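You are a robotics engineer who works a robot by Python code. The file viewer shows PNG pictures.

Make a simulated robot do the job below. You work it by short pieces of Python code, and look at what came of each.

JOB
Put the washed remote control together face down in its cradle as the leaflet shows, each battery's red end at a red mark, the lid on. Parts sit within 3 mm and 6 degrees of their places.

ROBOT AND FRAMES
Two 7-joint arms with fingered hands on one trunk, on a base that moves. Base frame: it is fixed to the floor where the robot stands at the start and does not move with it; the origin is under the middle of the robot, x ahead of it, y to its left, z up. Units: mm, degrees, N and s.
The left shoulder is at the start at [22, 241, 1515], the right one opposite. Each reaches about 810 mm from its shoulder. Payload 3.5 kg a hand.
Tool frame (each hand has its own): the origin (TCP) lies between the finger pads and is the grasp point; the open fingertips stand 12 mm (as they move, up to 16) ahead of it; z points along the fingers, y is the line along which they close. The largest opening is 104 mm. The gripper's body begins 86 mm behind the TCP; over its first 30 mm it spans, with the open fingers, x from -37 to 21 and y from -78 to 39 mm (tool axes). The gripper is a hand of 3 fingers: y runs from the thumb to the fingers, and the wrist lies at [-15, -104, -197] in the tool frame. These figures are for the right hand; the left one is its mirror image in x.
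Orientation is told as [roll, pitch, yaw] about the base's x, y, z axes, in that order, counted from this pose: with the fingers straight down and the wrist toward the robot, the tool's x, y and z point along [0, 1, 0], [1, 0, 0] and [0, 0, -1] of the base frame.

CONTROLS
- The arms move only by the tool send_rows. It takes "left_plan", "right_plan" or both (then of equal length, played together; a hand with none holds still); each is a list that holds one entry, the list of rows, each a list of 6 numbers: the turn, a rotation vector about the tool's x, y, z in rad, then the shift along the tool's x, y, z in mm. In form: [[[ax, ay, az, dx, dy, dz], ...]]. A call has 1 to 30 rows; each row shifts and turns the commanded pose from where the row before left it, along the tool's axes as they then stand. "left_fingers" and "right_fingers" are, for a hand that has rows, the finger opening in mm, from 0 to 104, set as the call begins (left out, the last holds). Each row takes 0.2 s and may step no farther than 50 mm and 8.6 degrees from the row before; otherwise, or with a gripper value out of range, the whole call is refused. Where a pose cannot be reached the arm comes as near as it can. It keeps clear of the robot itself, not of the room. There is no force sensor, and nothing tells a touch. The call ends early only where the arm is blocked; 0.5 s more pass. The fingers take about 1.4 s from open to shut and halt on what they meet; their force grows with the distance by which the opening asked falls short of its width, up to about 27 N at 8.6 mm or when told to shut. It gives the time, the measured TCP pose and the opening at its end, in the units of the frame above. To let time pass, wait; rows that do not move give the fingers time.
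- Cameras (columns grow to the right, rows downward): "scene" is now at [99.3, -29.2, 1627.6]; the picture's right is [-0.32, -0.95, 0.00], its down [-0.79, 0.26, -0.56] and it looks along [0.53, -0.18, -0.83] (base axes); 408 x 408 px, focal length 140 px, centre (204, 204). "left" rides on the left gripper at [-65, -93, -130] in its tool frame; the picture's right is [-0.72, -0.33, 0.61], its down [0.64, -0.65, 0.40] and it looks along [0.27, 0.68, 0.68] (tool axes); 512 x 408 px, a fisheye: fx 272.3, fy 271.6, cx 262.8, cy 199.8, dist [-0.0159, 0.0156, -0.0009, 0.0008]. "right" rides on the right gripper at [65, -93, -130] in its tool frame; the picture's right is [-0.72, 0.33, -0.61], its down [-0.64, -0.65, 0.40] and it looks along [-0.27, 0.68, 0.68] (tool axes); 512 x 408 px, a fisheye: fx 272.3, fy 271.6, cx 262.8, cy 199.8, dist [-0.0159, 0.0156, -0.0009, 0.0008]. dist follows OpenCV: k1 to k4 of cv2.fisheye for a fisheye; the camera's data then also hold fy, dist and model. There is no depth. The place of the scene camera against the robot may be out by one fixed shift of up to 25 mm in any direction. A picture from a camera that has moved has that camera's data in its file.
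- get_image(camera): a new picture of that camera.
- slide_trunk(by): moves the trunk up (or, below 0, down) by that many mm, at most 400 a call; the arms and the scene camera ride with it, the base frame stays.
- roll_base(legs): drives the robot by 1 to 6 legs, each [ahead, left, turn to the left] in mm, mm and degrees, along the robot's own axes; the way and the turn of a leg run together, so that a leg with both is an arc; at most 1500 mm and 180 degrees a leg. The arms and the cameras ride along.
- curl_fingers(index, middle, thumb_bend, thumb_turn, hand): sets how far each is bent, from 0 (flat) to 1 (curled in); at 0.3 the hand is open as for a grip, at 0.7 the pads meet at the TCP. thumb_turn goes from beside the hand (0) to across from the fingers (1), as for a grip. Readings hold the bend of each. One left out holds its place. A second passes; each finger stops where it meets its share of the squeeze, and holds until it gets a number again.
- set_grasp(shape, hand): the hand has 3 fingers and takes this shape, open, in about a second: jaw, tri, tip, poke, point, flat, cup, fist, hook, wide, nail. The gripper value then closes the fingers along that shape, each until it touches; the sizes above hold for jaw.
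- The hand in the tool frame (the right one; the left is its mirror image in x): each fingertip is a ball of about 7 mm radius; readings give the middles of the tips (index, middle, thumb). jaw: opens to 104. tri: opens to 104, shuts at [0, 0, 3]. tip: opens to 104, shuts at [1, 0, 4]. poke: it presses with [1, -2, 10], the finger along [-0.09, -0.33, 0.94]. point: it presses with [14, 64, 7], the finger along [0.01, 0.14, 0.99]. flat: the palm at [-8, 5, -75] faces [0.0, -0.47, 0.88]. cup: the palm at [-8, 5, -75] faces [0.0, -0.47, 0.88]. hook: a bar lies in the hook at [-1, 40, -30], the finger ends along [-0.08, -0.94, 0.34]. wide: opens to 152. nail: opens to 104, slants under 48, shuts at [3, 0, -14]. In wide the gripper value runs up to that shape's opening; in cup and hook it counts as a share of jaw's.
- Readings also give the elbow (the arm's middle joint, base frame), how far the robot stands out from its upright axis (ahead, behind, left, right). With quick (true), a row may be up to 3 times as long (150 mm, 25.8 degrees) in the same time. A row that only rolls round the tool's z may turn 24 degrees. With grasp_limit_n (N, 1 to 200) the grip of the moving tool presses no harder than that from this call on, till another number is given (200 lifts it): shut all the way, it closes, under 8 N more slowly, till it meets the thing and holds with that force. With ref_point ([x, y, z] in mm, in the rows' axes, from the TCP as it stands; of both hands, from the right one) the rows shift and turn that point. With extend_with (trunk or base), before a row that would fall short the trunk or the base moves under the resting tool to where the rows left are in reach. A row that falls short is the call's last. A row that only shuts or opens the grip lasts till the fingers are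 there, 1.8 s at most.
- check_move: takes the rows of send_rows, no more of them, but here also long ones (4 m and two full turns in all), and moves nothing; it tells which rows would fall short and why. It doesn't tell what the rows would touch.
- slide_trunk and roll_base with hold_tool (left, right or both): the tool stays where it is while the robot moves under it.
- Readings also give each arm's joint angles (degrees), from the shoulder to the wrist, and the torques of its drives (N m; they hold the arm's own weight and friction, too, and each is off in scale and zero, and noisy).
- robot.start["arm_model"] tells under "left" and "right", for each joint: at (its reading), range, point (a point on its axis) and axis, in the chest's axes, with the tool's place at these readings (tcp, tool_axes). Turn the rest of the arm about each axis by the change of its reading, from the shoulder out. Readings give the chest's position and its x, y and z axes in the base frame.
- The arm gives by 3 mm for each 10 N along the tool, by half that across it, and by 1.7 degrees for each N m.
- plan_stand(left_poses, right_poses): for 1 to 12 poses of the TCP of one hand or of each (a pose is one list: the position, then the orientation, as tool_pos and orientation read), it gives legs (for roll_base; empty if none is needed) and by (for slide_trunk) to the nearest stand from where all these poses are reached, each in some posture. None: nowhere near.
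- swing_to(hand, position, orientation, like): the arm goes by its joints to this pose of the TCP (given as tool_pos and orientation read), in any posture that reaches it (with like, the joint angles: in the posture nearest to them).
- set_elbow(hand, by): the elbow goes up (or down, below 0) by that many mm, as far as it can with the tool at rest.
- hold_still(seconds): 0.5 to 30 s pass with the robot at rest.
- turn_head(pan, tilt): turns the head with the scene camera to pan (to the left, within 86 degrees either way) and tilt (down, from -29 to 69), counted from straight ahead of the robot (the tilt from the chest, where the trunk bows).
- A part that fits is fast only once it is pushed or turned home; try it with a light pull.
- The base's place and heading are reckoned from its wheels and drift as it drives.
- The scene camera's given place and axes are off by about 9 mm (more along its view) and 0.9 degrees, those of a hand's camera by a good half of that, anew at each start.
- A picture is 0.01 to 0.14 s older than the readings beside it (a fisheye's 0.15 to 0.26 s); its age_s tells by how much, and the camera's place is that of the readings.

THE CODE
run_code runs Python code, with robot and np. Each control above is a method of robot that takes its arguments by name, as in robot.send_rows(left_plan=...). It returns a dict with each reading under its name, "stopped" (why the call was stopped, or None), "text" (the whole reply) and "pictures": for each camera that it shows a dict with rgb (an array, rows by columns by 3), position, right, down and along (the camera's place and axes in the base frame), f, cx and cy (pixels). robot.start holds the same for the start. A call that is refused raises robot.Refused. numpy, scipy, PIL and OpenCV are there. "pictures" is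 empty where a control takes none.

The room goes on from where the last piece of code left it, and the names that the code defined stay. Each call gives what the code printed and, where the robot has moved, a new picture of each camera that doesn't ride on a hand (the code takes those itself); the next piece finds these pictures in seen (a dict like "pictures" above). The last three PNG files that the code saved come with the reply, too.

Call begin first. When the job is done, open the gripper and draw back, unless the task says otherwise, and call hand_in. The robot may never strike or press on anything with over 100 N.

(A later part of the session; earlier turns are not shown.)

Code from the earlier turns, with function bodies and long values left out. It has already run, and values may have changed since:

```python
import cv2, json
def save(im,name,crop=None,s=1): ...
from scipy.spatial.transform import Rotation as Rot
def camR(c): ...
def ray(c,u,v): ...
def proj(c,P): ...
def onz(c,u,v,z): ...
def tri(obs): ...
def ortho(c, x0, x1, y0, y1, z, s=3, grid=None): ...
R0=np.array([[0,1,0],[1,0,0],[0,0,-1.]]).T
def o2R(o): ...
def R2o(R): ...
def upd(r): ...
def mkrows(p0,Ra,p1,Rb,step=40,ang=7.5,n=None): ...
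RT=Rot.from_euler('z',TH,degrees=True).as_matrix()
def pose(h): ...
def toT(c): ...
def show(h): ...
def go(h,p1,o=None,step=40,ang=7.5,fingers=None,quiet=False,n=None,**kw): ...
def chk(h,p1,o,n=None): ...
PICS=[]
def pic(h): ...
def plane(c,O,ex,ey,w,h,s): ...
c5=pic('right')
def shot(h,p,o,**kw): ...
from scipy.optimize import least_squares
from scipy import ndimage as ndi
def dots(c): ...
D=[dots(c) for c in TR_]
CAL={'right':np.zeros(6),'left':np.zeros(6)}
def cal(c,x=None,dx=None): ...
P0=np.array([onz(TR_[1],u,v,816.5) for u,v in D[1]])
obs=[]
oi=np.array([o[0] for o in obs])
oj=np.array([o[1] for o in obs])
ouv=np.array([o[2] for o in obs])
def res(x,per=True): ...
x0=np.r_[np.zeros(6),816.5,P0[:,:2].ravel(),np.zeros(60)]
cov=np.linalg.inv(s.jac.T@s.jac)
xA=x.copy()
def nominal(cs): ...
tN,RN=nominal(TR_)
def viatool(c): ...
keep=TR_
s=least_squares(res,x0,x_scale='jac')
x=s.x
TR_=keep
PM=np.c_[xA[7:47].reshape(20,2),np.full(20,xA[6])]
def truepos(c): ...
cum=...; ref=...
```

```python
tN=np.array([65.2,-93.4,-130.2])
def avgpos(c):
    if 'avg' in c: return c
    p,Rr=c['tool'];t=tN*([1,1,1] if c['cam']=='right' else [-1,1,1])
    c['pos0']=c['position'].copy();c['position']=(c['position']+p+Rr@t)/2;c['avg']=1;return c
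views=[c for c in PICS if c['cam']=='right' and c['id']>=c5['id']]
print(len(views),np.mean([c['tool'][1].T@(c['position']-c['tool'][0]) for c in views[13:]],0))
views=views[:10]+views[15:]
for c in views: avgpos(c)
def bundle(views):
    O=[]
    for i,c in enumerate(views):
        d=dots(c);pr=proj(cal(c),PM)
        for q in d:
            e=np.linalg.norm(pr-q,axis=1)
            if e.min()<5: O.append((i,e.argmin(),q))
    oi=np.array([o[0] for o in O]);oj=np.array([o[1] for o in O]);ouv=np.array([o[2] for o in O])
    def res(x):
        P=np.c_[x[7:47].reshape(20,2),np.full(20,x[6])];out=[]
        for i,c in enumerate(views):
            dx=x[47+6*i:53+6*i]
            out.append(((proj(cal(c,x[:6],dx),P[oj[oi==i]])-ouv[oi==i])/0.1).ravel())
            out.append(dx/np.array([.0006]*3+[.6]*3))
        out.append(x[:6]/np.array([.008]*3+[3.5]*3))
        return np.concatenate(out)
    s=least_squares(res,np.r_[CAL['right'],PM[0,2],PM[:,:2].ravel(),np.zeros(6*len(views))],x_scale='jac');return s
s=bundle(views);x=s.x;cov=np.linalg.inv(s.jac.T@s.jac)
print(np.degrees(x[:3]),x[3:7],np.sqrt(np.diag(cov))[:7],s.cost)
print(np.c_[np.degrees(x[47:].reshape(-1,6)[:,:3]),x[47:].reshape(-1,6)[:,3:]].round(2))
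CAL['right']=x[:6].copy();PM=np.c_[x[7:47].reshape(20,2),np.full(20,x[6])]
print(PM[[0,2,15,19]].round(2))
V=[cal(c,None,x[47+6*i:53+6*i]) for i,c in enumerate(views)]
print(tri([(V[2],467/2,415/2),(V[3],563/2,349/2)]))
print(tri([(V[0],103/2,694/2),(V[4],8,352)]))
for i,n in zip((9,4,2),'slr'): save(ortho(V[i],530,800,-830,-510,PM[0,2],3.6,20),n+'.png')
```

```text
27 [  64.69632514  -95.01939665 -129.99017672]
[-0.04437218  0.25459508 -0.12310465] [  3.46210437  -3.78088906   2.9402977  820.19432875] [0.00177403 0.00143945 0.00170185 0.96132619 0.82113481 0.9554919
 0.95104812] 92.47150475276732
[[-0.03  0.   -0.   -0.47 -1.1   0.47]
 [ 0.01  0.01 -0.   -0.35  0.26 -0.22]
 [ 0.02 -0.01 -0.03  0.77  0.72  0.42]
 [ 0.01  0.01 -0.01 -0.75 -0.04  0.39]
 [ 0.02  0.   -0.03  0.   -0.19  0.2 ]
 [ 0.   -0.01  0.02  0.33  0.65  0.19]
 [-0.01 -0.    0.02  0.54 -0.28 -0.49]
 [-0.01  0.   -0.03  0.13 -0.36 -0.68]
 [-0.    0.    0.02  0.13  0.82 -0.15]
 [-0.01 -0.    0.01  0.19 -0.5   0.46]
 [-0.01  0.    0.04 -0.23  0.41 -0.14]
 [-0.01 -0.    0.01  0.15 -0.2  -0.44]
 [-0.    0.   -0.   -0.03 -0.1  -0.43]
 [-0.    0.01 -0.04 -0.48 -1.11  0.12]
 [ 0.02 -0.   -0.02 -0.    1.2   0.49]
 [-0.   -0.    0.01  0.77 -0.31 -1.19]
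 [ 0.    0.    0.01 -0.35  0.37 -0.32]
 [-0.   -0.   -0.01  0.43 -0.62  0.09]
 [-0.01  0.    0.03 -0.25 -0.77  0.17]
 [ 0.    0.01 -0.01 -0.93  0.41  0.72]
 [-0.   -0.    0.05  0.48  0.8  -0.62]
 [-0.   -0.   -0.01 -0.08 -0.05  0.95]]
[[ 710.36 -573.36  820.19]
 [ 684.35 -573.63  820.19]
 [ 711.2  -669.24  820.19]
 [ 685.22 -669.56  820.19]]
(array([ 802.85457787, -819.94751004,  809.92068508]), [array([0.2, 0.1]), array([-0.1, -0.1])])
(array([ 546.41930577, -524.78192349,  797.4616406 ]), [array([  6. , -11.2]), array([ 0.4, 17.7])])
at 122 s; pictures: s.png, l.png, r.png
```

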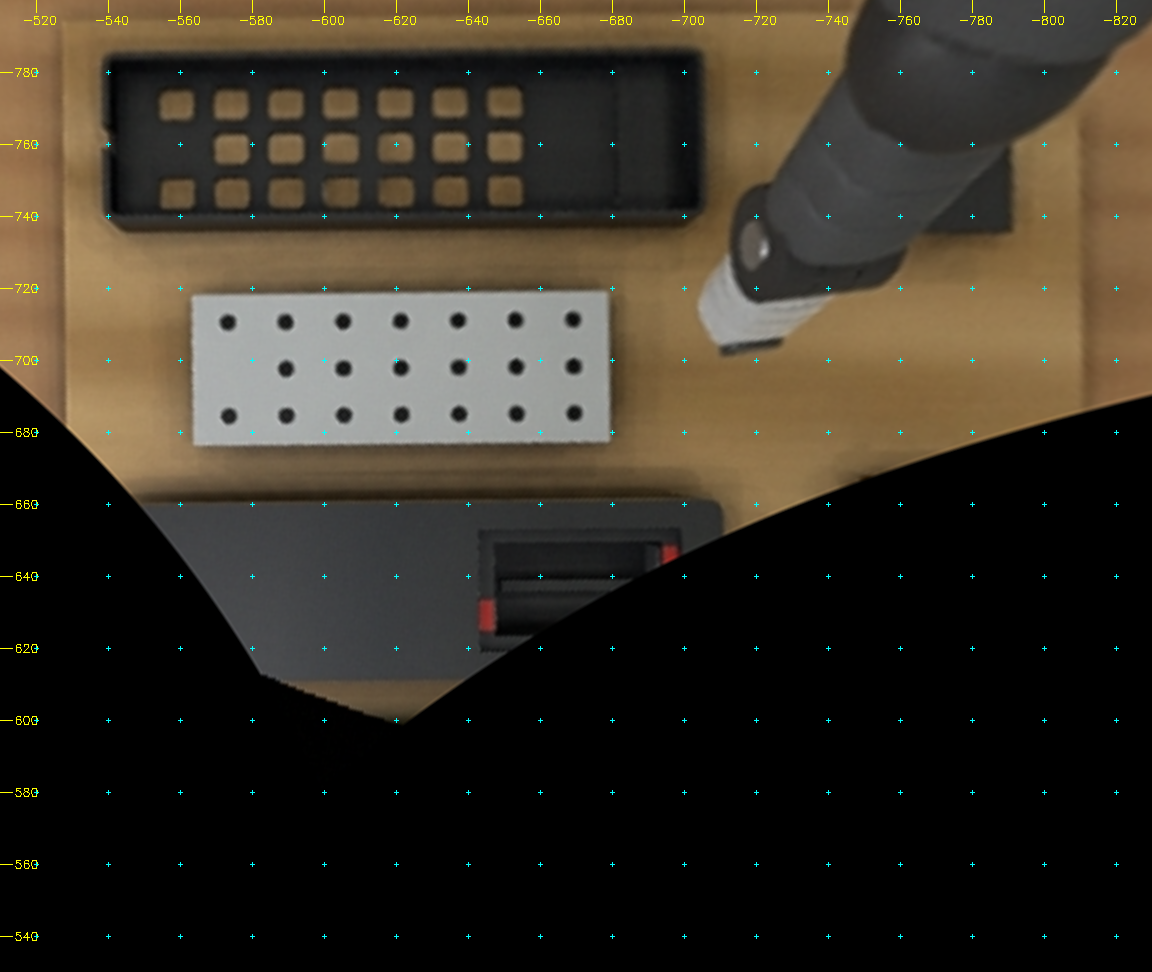

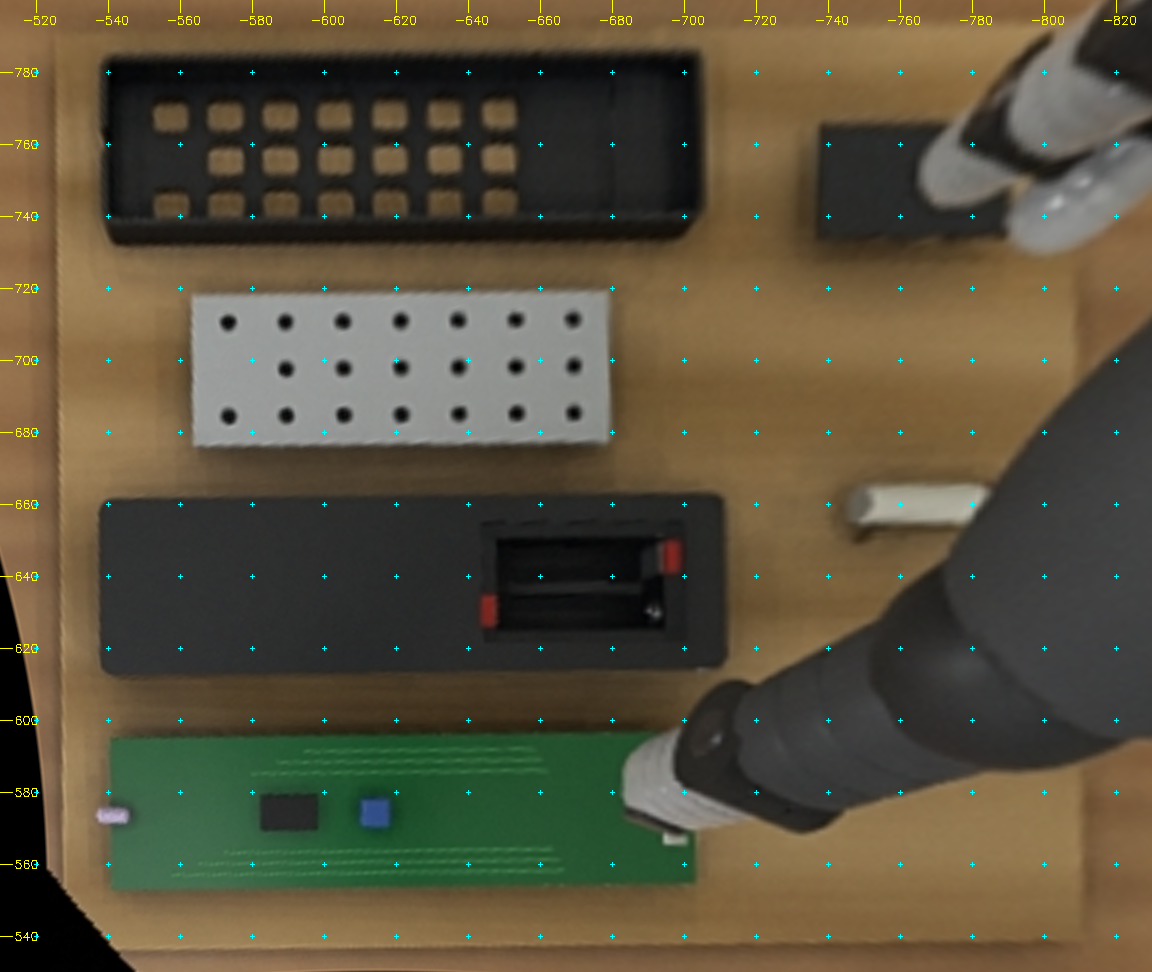

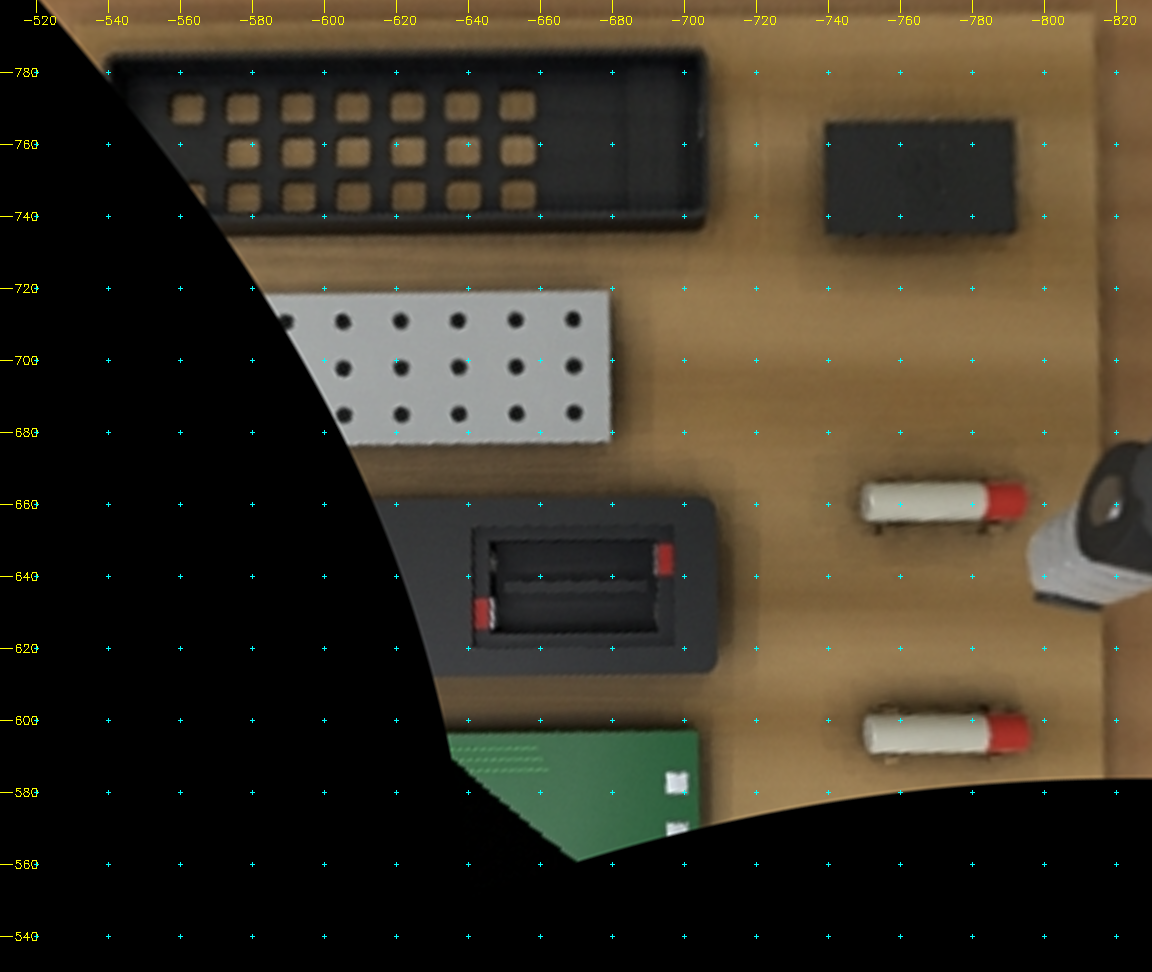

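```python
# mask of the open right hand
G=np.array([np.asarray(c['rgb']).astype(float) for c in V[:10]])
handpoly=np.array([(190,345),(215,308),(270,275),(275,235),(255,200),(270,165),(330,135),(380,135),(512,195),(512,408),(440,408),(380,350),(370,300),(310,340),(250,365),(205,368)])
HM=np.zeros((408,512),np.uint8);cv2.fillPoly(HM,[handpoly],1);HM|=(G.max((0,3))<12).astype(np.uint8);HM=cv2.dilate(HM,np.ones((7,7)))
HM[:2]=HM[-2:]=1;HM[:,:2]=HM[:,-2:]=1
def samp(img,uv): return cv2.remap(img,uv[...,0].astype(np.float32),uv[...,1].astype(np.float32),cv2.INTER_LINEAR,borderValue=1)
def sweep(views,u0,u1,v0,v1,zs,st=.4):
    U,Vv=np.meshgrid(np.arange(u0,u1,st),np.arange(v0,v1,st),indexing='ij');sc_=[]
    ok=[c for c in views if all(samp(HM,proj(c,np.stack([U,Vv,np.full_like(U,z)],-1))).max()==0 for z in (zs[0],zs[-1]))]
    for z in zs:
        A=np.array([samp(np.asarray(c['rgb']).astype(np.float32),proj(c,np.stack([U,Vv,np.full_like(U,z)],-1))) for c in ok])
        A-=A.mean((1,2),keepdims=True);A/=np.sqrt((A**2).mean((1,2,3),keepdims=True))
        sc_.append((A.mean(0)**2).mean())
    i=int(np.argmax(sc_));return round(zs[i],2),round(sc_[i],3),len(ok)
zs=np.arange(803,830,.25)
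for n,b in dict(holes=(751,776,-650,-570),pcblines=(583,594,-660,-585),pcblines2=(556,566,-665,-575),pcbfar=(593,599,-690,-560),pcbnear=(550,556,-690,-560),red1=(623,637,-651,-640),red2=(640,652,-701,-692),back_near=(610,618,-690,-560),back_far=(657,665,-690,-560),lidfar=(762,771,-785,-745),lidleft=(740,762,-744,-734),bat1=(657,665,-790,-778),bat2=(592,600,-790,-778),trayfar=(790,806,-700,-560),trayleft=(600,780,-534,-520),shellfar=(782,790,-690,-560),table=(500,530,-700,-600),chip=(566,583,-602,-579)).items():
    try: print(n,sweep(V[:12],*b,zs))
    except Exception as e: print(n,'fail')
chk('right',[620,-640,890],[0,-45,0])
chk('right',[660,-560,890],[0,-45,-50])
```

```text
holes (np.float64(809.0), np.float32(0.966), 12)
pcblines (np.float64(818.75), np.float32(0.717), 8)
pcblines2 (np.float64(819.5), np.float32(0.77), 2)
pcbfar (np.float64(814.0), np.float32(0.703), 4)
pcbnear (np.float64(803.75), np.float32(1.0), 1)
red1 (np.float64(823.0), np.float32(0.902), 10)
red2 (np.float64(824.5), np.float32(0.95), 9)
back_near (np.float64(811.25), np.float32(0.806), 6)
back_far (np.float64(823.0), np.float32(0.73), 10)
lidfar (np.float64(811.25), np.float32(1.0), 1)
lidleft (np.float64(816.5), np.float32(0.975), 6)
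bat1 (np.float64(820.75), np.float32(0.996), 3)
bat2 (np.float64(829.25), np.float32(1.0), 1)
trayfar (np.float64(812.0), np.float32(0.876), 10)
trayleft (np.float64(808.0), np.float32(0.89), 2)
shellfar (np.float64(817.75), np.float32(0.991), 10)
table fail
chip (np.float64(819.25), np.float32(0.947), 6)
every row is in reach
every row is in reach
at 125 s; pictures: scene
```

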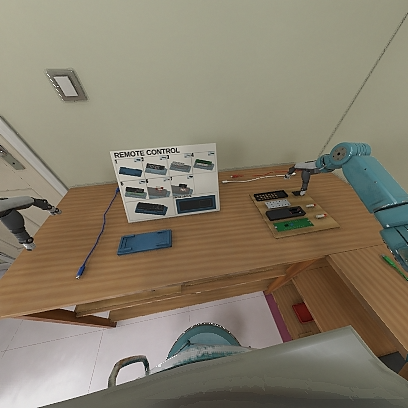

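```python
S1=shot('right',[640,-720,905],[0,-50,0])
S2=shot('right',[690,-620,905],[0,-45,-55])
for c in (S1,S2): avgpos(c)
save(S1,'l.png',(0,60,330,380),3.5);save(S2,'r.png',(0,60,330,380),3.5)
```

```text
right p [ 641.3 -723.1  906.8] o [  0.7 -50.2  -0.4] w 97.9 q [-3.2, 35.9, 32.5, 89.8, 106.6, -28.3, -68.2] elb [ 179. -600.  937.] t 128.6 stopped None
right p [ 690.5 -619.8  904.7] o [  0.  -45.2 -54.9] w 97.9 q [24.6, 32.8, -23.4, 102.8, 136.4, 84.1, -103.8] elb [ 301. -564.  930.] t 133.4 stopped None
at 135 s; pictures: scene, l.png, r.png
```

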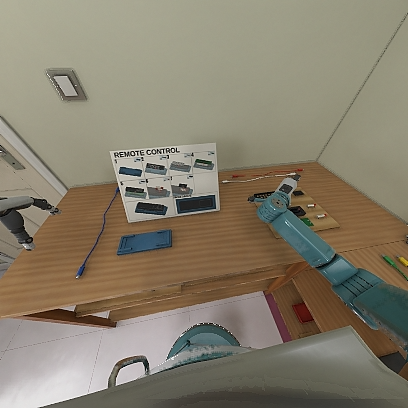

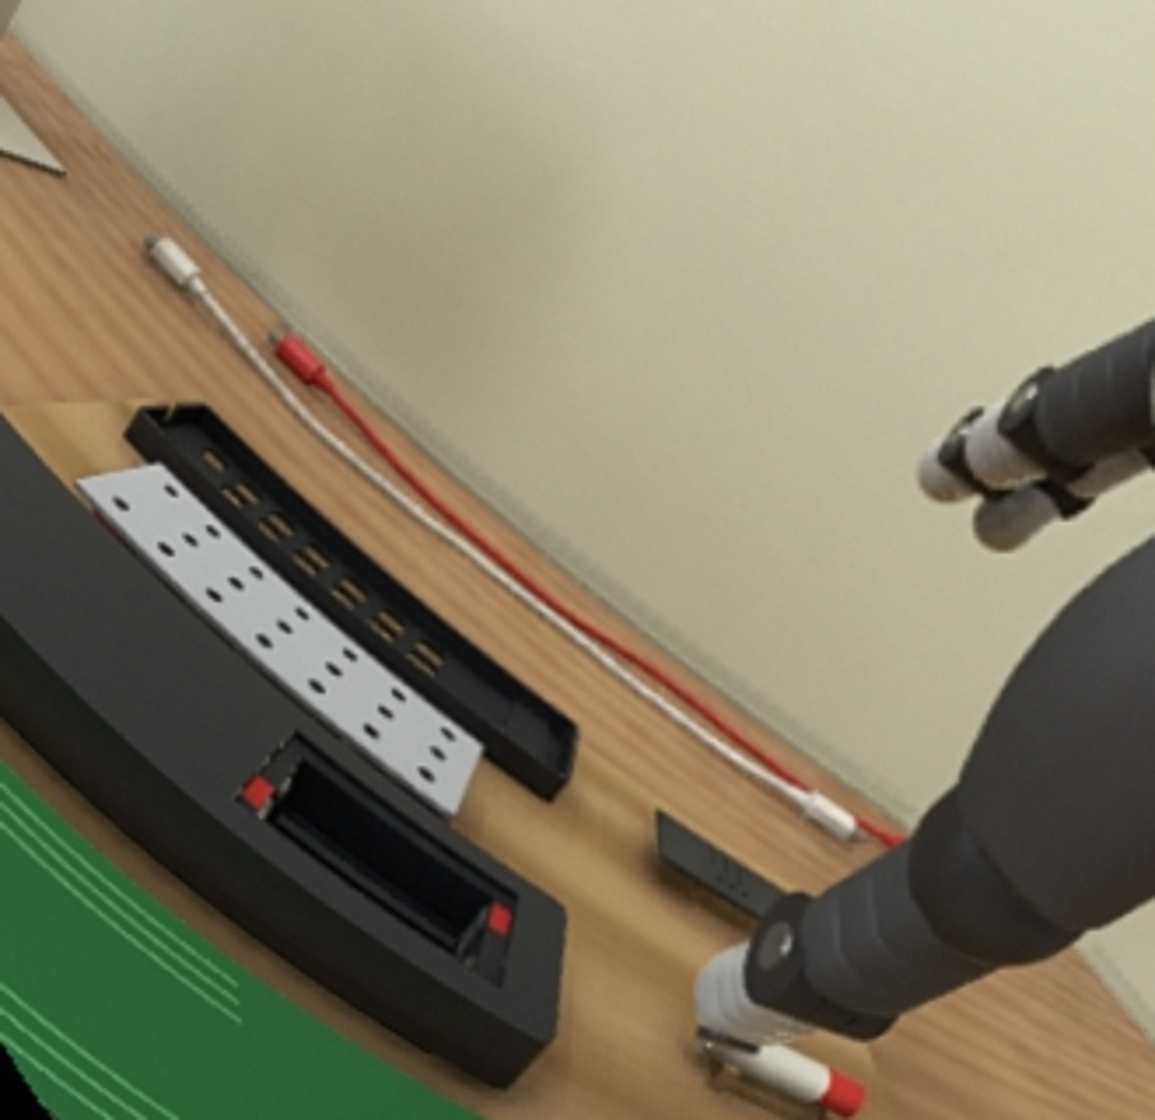

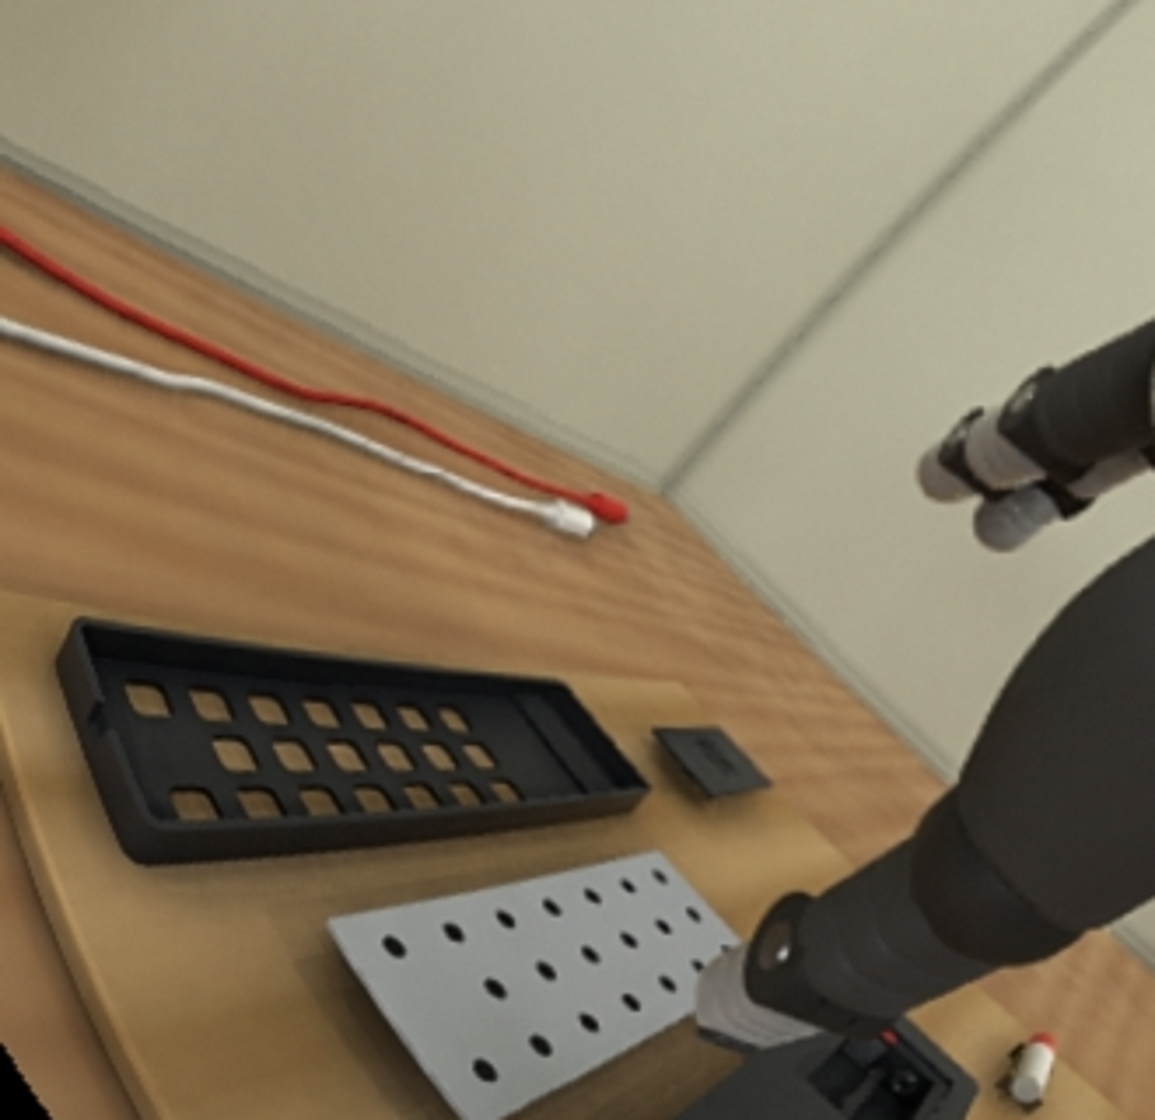

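```python
go('right',[690,-620,960],[0,-45,-55])
def swing(h,p,o,like=None):
    Rb=o if np.ndim(o)==2 else o2R(o)
    kw={} if like is None else {'like':like}
    r=upd(robot.swing_to(hand=h,position=[float(v) for v in RT@np.array(p,float)],orientation=[float(v) for v in R2o(RT@Rb)],**kw));show(h);return r
go('right',[640,-720,960],[0,-50,0])
go('right',[640,-680,950],[0,-20,0])
```

```text
right p [ 687.2 -618.5  961.4] o [ -0.2 -45.  -54.8] w 97.9 q [28.0, 34.2, -20.7, 110.3, 140.6, 88.8, -113.0] elb [ 315. -572.  940.] t 138.1 stopped None
right p [ 640.8 -721.4  956.6] o [  0.4 -50.1  -0.3] w 97.9 q [-20.4, 56.4, 28.1, 97.3, 140.8, -8.9, -80.3] elb [ 152. -670. 1024.] t 140.6 stopped None
right p [ 640.5 -680.3  951.6] o [ -0.1 -20.2   0.1] w 97.9 q [-11.8, 68.7, 24.6, 105.3, 63.9, -40.8, 8.6] elb [ 195. -697. 1071.] t 143.3 stopped None
at 144 s; pictures: scene
```

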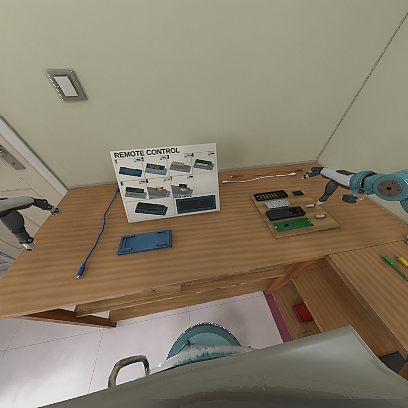

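```python
go('right',[580,-400,930],[0,0,0])
chk('right',[594,-9,830],[0,0,0])
chk('right',[594,-60,830],[0,0,180-0.1])
CV=[]
for p,o in [([580,-170,910],[0,0,0]),([630,-90,900],[0,0,0])]:
    CV.append(avgpos(shot('right',p,o)))
save(CV[0],'l.png',s=2);save(CV[1],'r.png',s=2)
```

```text
right p [ 581.9 -401.3  930.6] o [-0.3  0.1 -0.2] w 97.9 q [39.3, 46.5, -30.8, 135.0, 34.4, -99.1, 50.4] elb [ 337. -619.  997.] t 147.7 stopped None
every row is in reach
right hand would fall short: row 16, 17, 18, 19, 20, 21, 22, 23, 24 (row 16: joint 2, 7 at its end (1 is at the shoulder); short by 13.0 mm and 7.0 degrees; the last pose is in reach with the trunk moved by -150.0 mm; with extend_with the robot looks for a place from which the rows are in reach)
right p [ 580.7 -167.1  914.7] o [ 0.   0.1 -0.3] w 97.9 q [57.7, 8.6, -63.6, 115.2, 15.7, -112.3, 69.2] elb [ 439. -428.  987.] t 150.6 stopped None
right p [627.3 -92.6 893.7] o [0.1 0.1 0.3] w 97.9 q [67.8, -1.5, -72.5, 91.3, 21.1, -98.9, 74.5] elb [ 470. -376. 1027.] t 153.6 stopped None
at 156 s; pictures: scene, l.png, r.png
```

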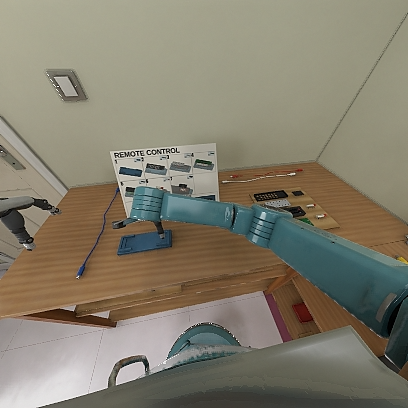

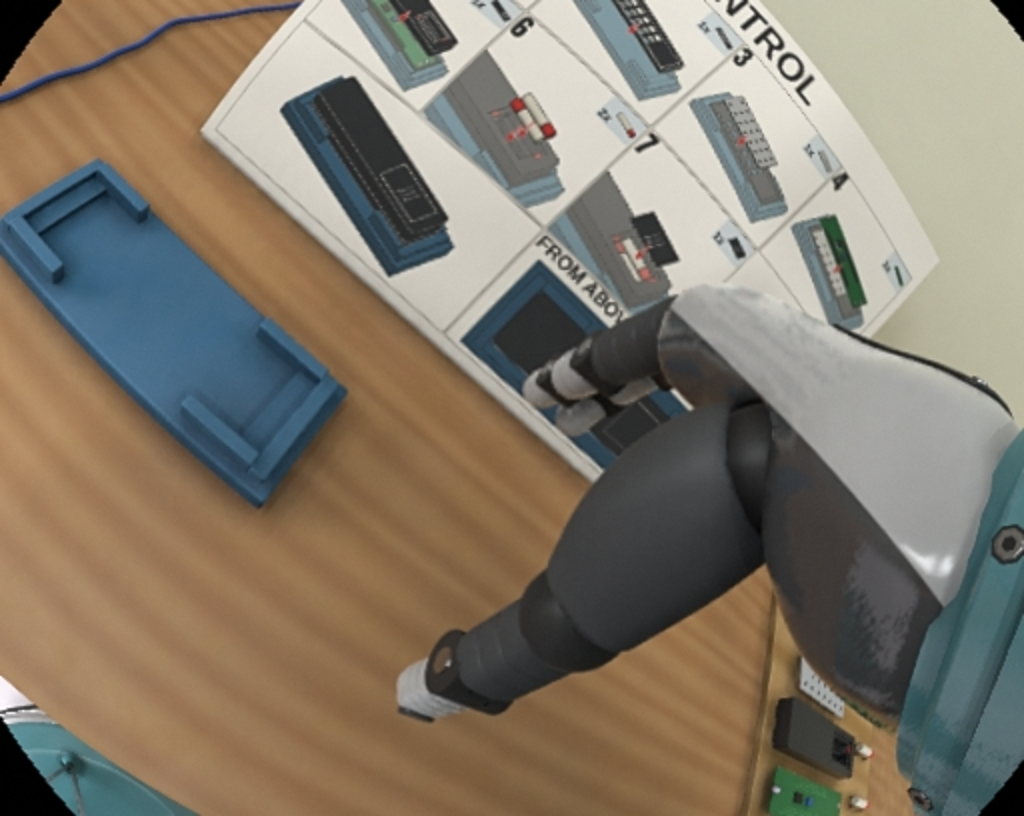

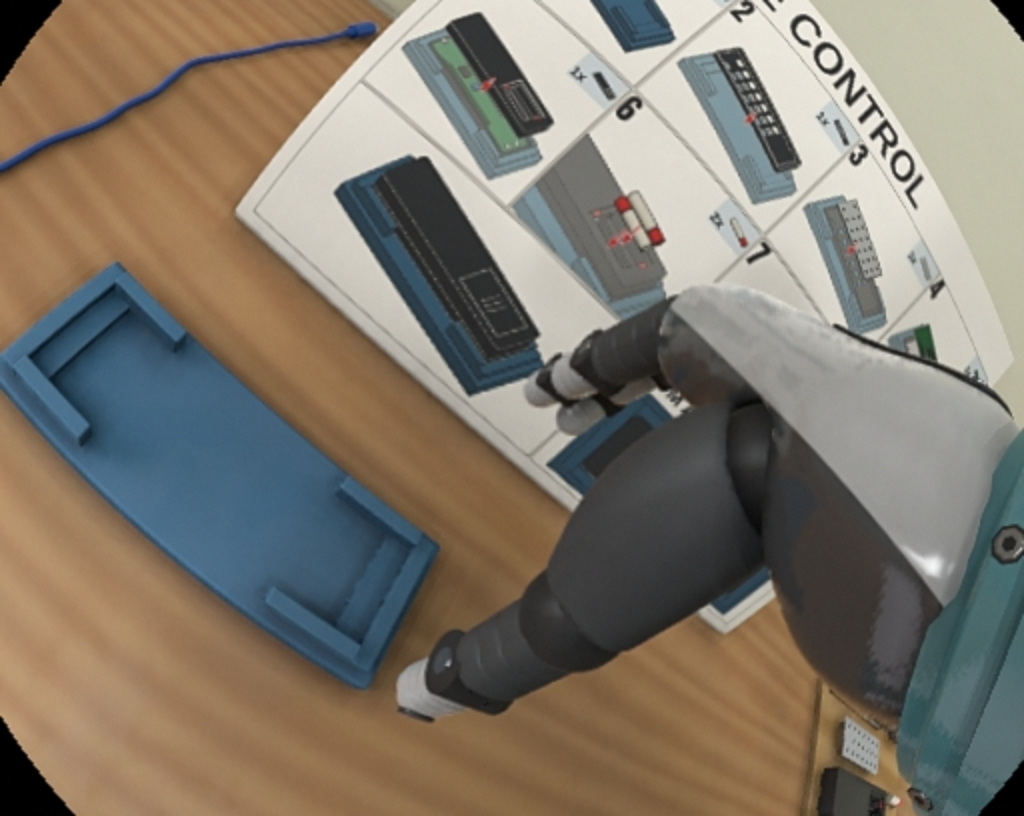

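```python
for p,o in [([640,-20,880],[0,0,0]),([600,-90,870],[0,0,0])]:
    CV.append(avgpos(shot('right',p,o)))
save(CV[2],'l.png',(0,130,280,408),4);save(CV[3],'r.png',(0,70,280,350),4)
save(ortho(cal(CV[1]),540,660,-120,110,818,5,20),'s.png')
```

```text
right p [645.  -16.3 881.1] o [-0.3  0.2 -0.2] w 97.9 q [79.0, -15.8, -85.0, 66.8, 32.0, -86.5, 82.1] elb [ 473. -299. 1080.] t 158.6 stopped None
right p [597.1 -88.  873.1] o [-0.1 -0.2  0.4] w 97.9 q [76.3, 0.3, -87.4, 95.7, 30.6, -95.9, 90.0] elb [ 487. -384. 1061.] t 161.6 stopped None
at 164 s; pictures: scene, l.png, r.png, s.png
```

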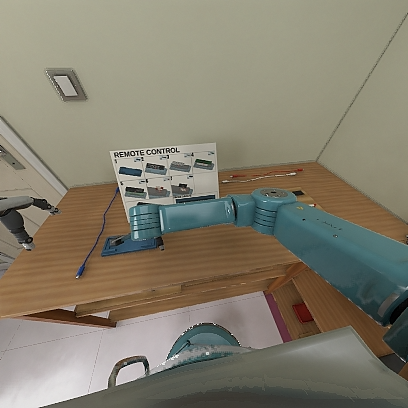

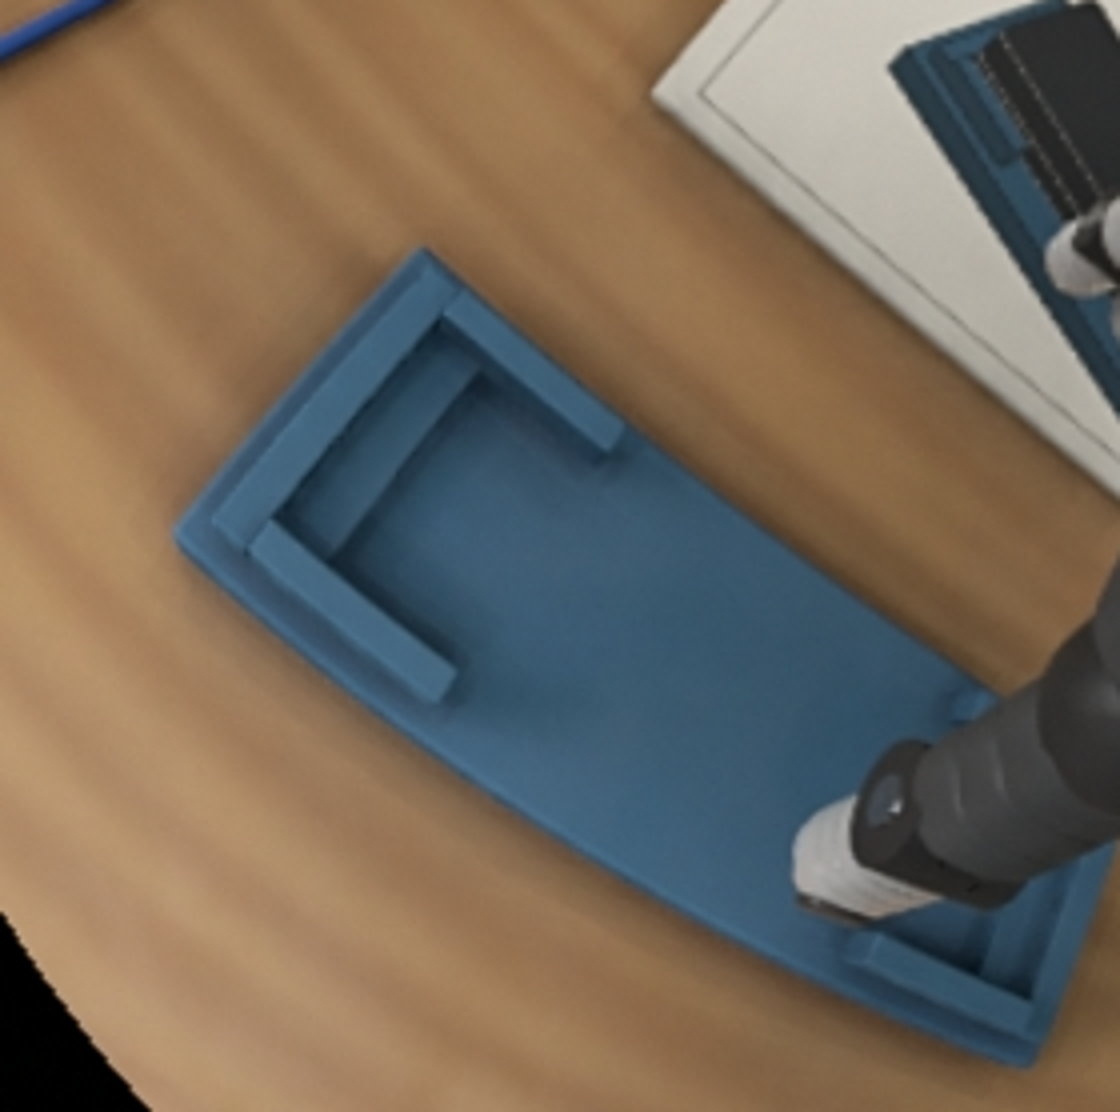

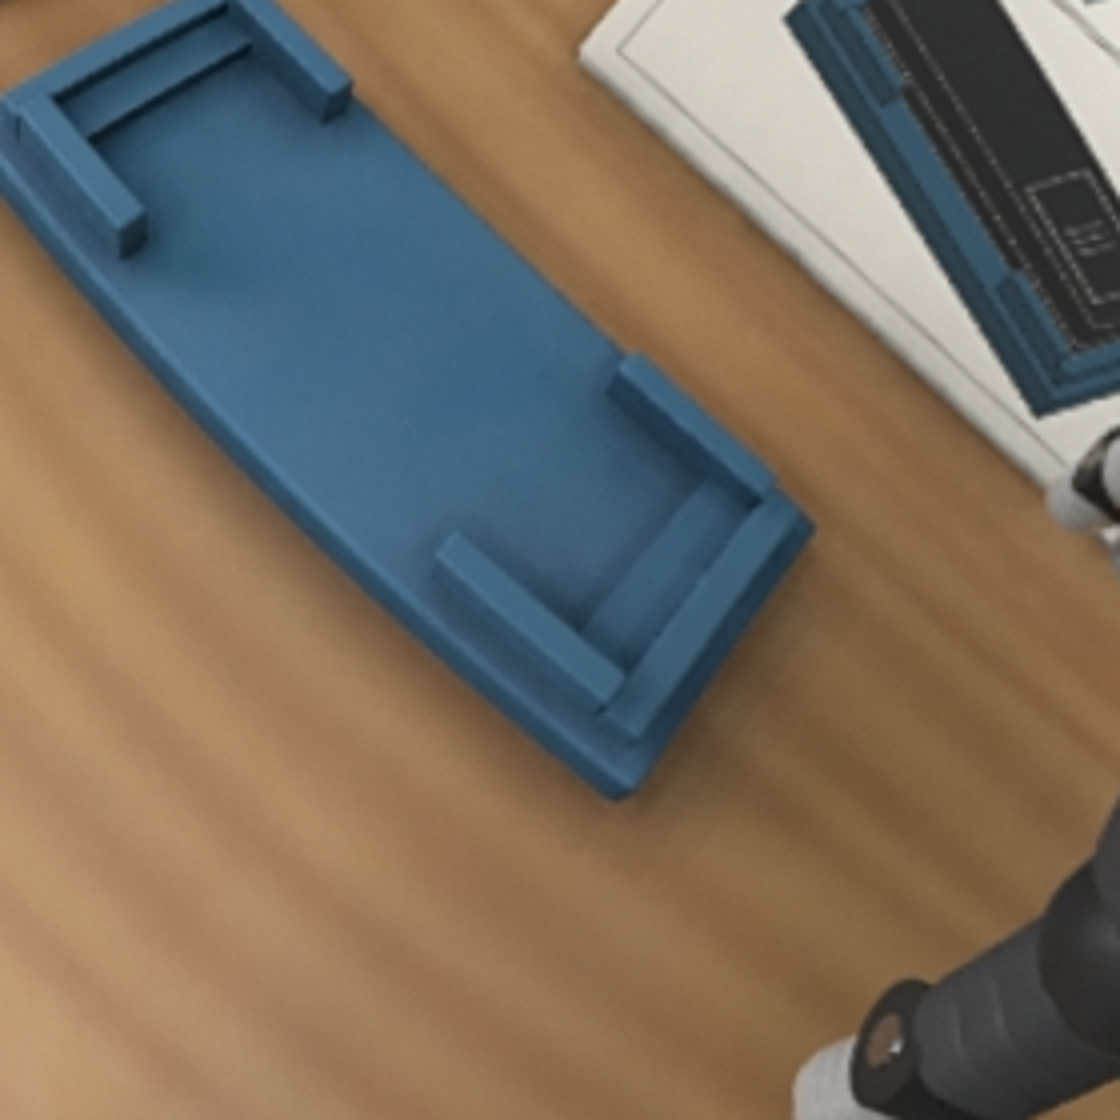

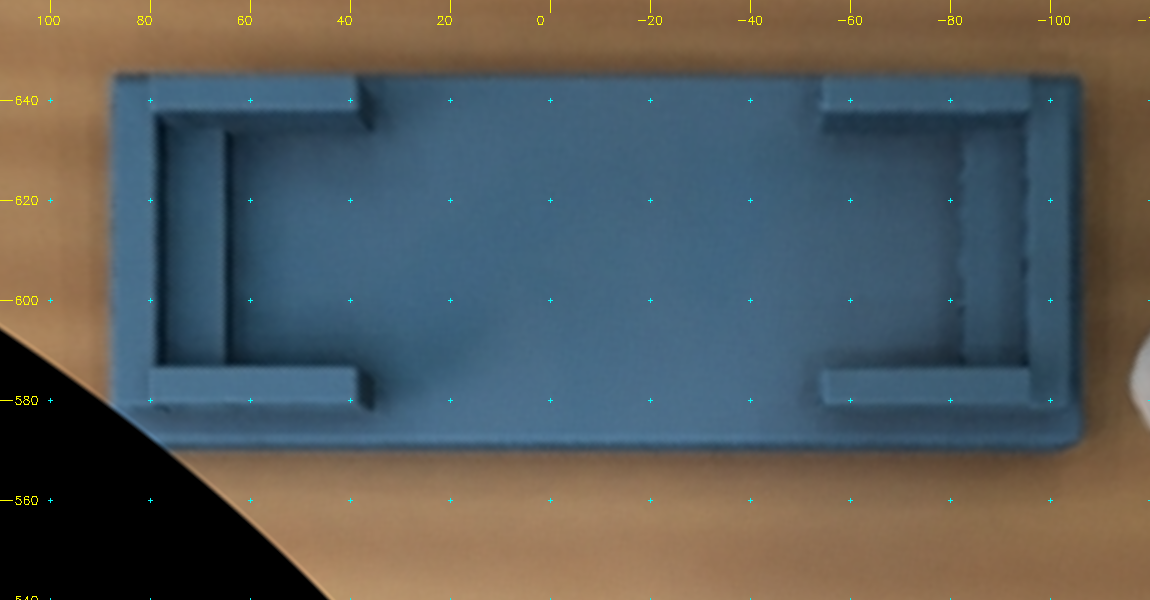

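```python
def Rz(d): return Rot.from_euler('z',d,degrees=True).as_matrix()
def segpts(segs,ns):
    P=[];T=[];I=[]
    for k,((a,b),n) in enumerate(zip(segs,ns)):
        a=np.asarray(a,float);b=np.asarray(b,float);t=((np.arange(n)+.5)/n)[:,None]
        P.append(a+(b-a)*t);T.append(np.tile((b-a)/np.linalg.norm(b-a),(n,1)));I+= [k]*n
    return np.vstack(P),np.vstack(T),np.array(I)
def findedges(c,P,T,rng,mask=None,thr=2.0,gam=0.7,pol=None):
    img=(np.asarray(c['rgb']).astype(np.float32)/255)**gam*255
    uv=proj(c,P);t=proj(c,P+T*.5)-uv;t/=np.linalg.norm(t,axis=1,keepdims=True);n=np.c_[-t[:,1],t[:,0]]
    ss=np.arange(-rng-1,rng+1.01,.25);prof=0
    for k in (-1.5,-.5,.5,1.5):
        q=uv[:,None]+n[:,None]*ss[None,:,None]+t[:,None]*k
        prof=prof+cv2.remap(img,q[...,0].astype(np.float32),q[...,1].astype(np.float32),cv2.INTER_CUBIC)/4
    dg=ndi.gaussian_filter1d(prof,2,axis=1,order=1,mode='nearest')*4
    g=np.linalg.norm(dg,axis=2)/1.732
    if pol is not None: g=g*((dg.sum(2)*pol[:,None]>=0))
    pk=np.zeros_like(g,bool);pk[:,1:-1]=(g[:,1:-1]>=g[:,:-2])&(g[:,1:-1]>g[:,2:]);pk&=np.abs(ss)[None]<=rng
    sc_=np.where(pk,np.minimum(g,12)*np.exp(-.5*(ss/(rng*.8))**2)[None],0);j=np.clip(sc_.argmax(1),1,len(ss)-2);i=np.arange(len(P))
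    a,b,d=g[i,j-1],g[i,j],g[i,j+1];off=ss[j]+.25*np.clip(.5*(a-d)/(a-2*b+d-1e-9),-.5,.5)
    ok=(sc_.max(1)>0)&(b>thr)&(uv[:,0]>4)&(uv[:,0]<507)&(uv[:,1]>4)&(uv[:,1]<403)
    if mask is not None: ok&=samp(mask,uv[None])[0]==0
    return uv+n*off[:,None],n,ok
def fitedges(views,model,x0,sig,rngs=(3,2,1.5,1.2),vsig=None,masks=None,sp=2.5,thr=2.0,verbose=True):
    # model(x,i)-> segments for view i ; vsig: per-view sigma (rot rad, pos mm) or None
    x0=np.array(x0,float);nx=len(x0);nv=len(views);y=np.r_[x0,np.zeros(6*nv if vsig else 0)]
    def vw(y,i):
        if not vsig: return views[i]
        d=dict(views[i]);dx=y[nx+6*i:nx+6*i+6];d['position']=d['position']+dx[3:];d['right'],d['down'],d['along']=(Rot.from_rotvec(dx[:3]).as_matrix()@camR(d)).T;return d
    NS=[[max(1,int(np.linalg.norm(np.subtract(b,a))/sp)) for a,b in model(x0,i)] for i in range(nv)]
    for rng in rngs:
        E=[]
        for i in range(nv):
            P,T,I=segpts(model(y[:nx],i),NS[i]);E.append(findedges(vw(y,i),P,T,rng,None if masks is None else masks[i],thr))
        def f(y,raw=False):
            out=[]
            for i in range(nv):
                P,T,I=segpts(model(y[:nx],i),NS[i]);q,n,ok=E[i];e=((proj(vw(y,i),P)-q)*n).sum(1)[ok]
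                out.append(e if raw else np.sign(e)*np.sqrt(np.log1p((e/(rng*.3))**2))*(rng*.3)/.3)
            if raw: return out
            out.append((y[:nx]-x0)/np.array(sig))
            if vsig: out.append(y[nx:]/np.tile([vsig[0]]*3+[vsig[1]]*3,nv))
            return np.concatenate(out)
        s=least_squares(f,y,x_scale='jac',max_nfev=30);y=s.x
    sd=np.sqrt(np.diag(np.linalg.inv(s.jac.T@s.jac)))[:nx]
    if verbose: print('fit',y[:nx].round(2),'sd',sd.round(2),'n/med',[(len(e),round(float(np.median(np.abs(e))),2) if len(e) else 0) for e in f(y,True)])
    return y[:nx],[vw(y,i) for i in range(nv)]
def draw(c,segsets,crop=None,s=4,gam=0.75,pts=None,pad=14):
    if crop is None:
        uv=np.vstack([proj(c,np.array(sg).reshape(-1,3)) for sg in segsets if len(sg)]);lo=np.maximum(uv.min(0)-pad,0);hi=np.minimum(uv.max(0)+pad,[512,408]);crop=(int(lo[0]),int(lo[1]),int(hi[0]),int(hi[1]))
    a=((np.asarray(c['rgb'])/255.)**gam*255).astype(np.uint8)[crop[1]:crop[3],crop[0]:crop[2]]
    im=cv2.resize(a,None,fx=s,fy=s,interpolation=cv2.INTER_CUBIC)
    cols=[(255,255,0),(0,255,255),(255,0,255),(0,255,0)]
    for k,segs in enumerate(segsets):
        for a_,b_ in segs:
            n=max(2,int(np.linalg.norm(np.subtract(b_,a_))/1.5));q=(proj(c,np.linspace(a_,b_,n))-crop[:2]+.5)*s-.5
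            for p in q: cv2.circle(im,(int(round(p[0])),int(round(p[1]))),1,cols[k%4],-1)
    if pts is not None:
        for p in (proj(c,np.array(pts))-crop[:2]+.5)*s-.5: cv2.drawMarker(im,(int(round(p[0])),int(round(p[1]))),(255,0,0),0,10,1)
    return im
def place(segs,u,v,z,yaw,tu=0,tv=0):
    Rm=Rot.from_euler('xyz',[tu,tv,yaw],degrees=True).as_matrix();return [(Rm@np.array(a,float)+[u,v,z],Rm@np.array(b,float)+[u,v,z]) for a,b in segs]
def cradle_local(hw,hl,t,Lw,h,hled,wled):
    S=[]
    for su in (1,-1):
        for sv in (1,-1):
            a=hl-Lw
            S+=[((su*hw,sv*(a+1),0),(su*hw,sv*(hl-1),0)),((su*(hw+.7),sv*a,0),(su*(hw+t-.7),sv*a,0))]
            if su<0: S+=[((su*(hw+t),sv*(a+1),0),(su*(hw+t),sv*(hl-1),0))]
            else: S+=[((hw,sv*(a+1),-h),(hw,sv*(hl-wled-3),-h))]
    for sv in (1,-1):
        S+=[((-hw+2,sv*hl,0),(hw-2,sv*hl,0)),((-hw+8,sv*(hl-wled),-hled),(hw-2,sv*(hl-wled),-hled))]
    return S
cm=lambda x,i=0:place(cradle_local(*x[4:]),*x[:4])
CVc=[cal(c) for c in CV]
pk=lambda x,y,ox,oy,s:(x/s-.5+ox,y/s-.5+oy)
for a,b in [((604,452),(331,97)),((457,671),(147,211)),((436,704),(121,231)),((270,521),(50,97)),((878,935),(457,532)),((1035,1005),(626,676)),((597,466),(324,122)),((478,372),(250,44))]:
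    print(tri([(CVc[2],*pk(*a,0,130,4)),(CVc[3],*pk(*b,0,70,4))]))
```

```text
(array([595.41284038,  44.53699063, 897.69268199]), [array([-14.8,   8.8]), array([13.3, -5.9])])
(array([565.78840623,  44.28148186, 896.7879586 ]), [array([-15.8,   9.9]), array([15.3, -5.9])])
(array([561.72986732,  44.18269342, 896.3736465 ]), [array([-15.6,   9.9]), array([15.4, -5.8])])
(array([566.21971842,  68.57509503, 895.01129516]), [array([-15.4,   8.6]), array([14. , -4.3])])
(array([565.60049413, -10.23788135, 896.28997467]), [array([-13.8,   9.8]), array([15.6, -8.3])])
(array([566.25428799, -34.7591174 , 895.39780415]), [array([-12.6,   9. ]), array([14.9, -8.7])])
(array([594.92079264,  44.06788448, 893.70912453]), [array([-14.8,   8.9]), array([13.4, -6.1])])
(array([594.21167384,  61.02454026, 894.79904495]), [array([-14.9,   8.5]), array([13.1, -5.3])])
at 164 s; pictures: none, as the robot has not moved
```

```python
for c in CVc: print(c['id'],c['position'].round(1),c['along'].round(3),c['tool'][0].round(1),c['age_s'])
print(onz(CVc[2],*pk(604,452,0,130,4),818),onz(CVc[3],*pk(331,97,0,70,4),818))
save(np.hstack([CV[2]['rgb'],CV[3]['rgb']]),'r.png')
```

```text
33 [ 493.  -103.7 1046.5] [ 0.683 -0.273 -0.677] [ 580.7 -167.4  914.6] 0.232
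34 [ 539.2  -29.5 1025.7] [ 0.686 -0.266 -0.677] [627.5 -92.6 893.6] 0.21
35 [ 555.1   48.9 1012. ] [ 0.682 -0.275 -0.677] [644.2 -16.2 880.5] 0.233
36 [ 508.6  -23.8 1004.4] [ 0.688 -0.27  -0.674] [597.  -87.9 873.4] 0.225
[636.72714669  36.38915656 818.        ] [645.02700132  97.18399277 818.        ]
at 164 s; pictures: r.png
```

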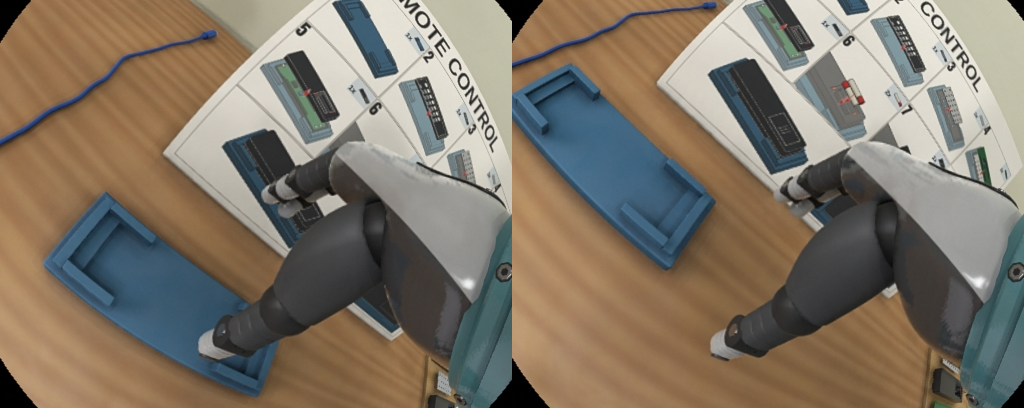

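```python
upd(robot.hold_still(seconds=1))
cN=avgpos(pic('right'));sN=pic('scene')
save(np.vstack([ortho(cal(c),540,720,-130,190,818,1.8,20) for c in (CV[1],CV[2],CV[3],cN)]),'r.png')
save(sN,'s.png',(40,130,260,320),4)
cl=pic('left');save(cl,'l.png',s=2)
```

```text
at 170 s; pictures: scene, r.png, s.png, l.png
```

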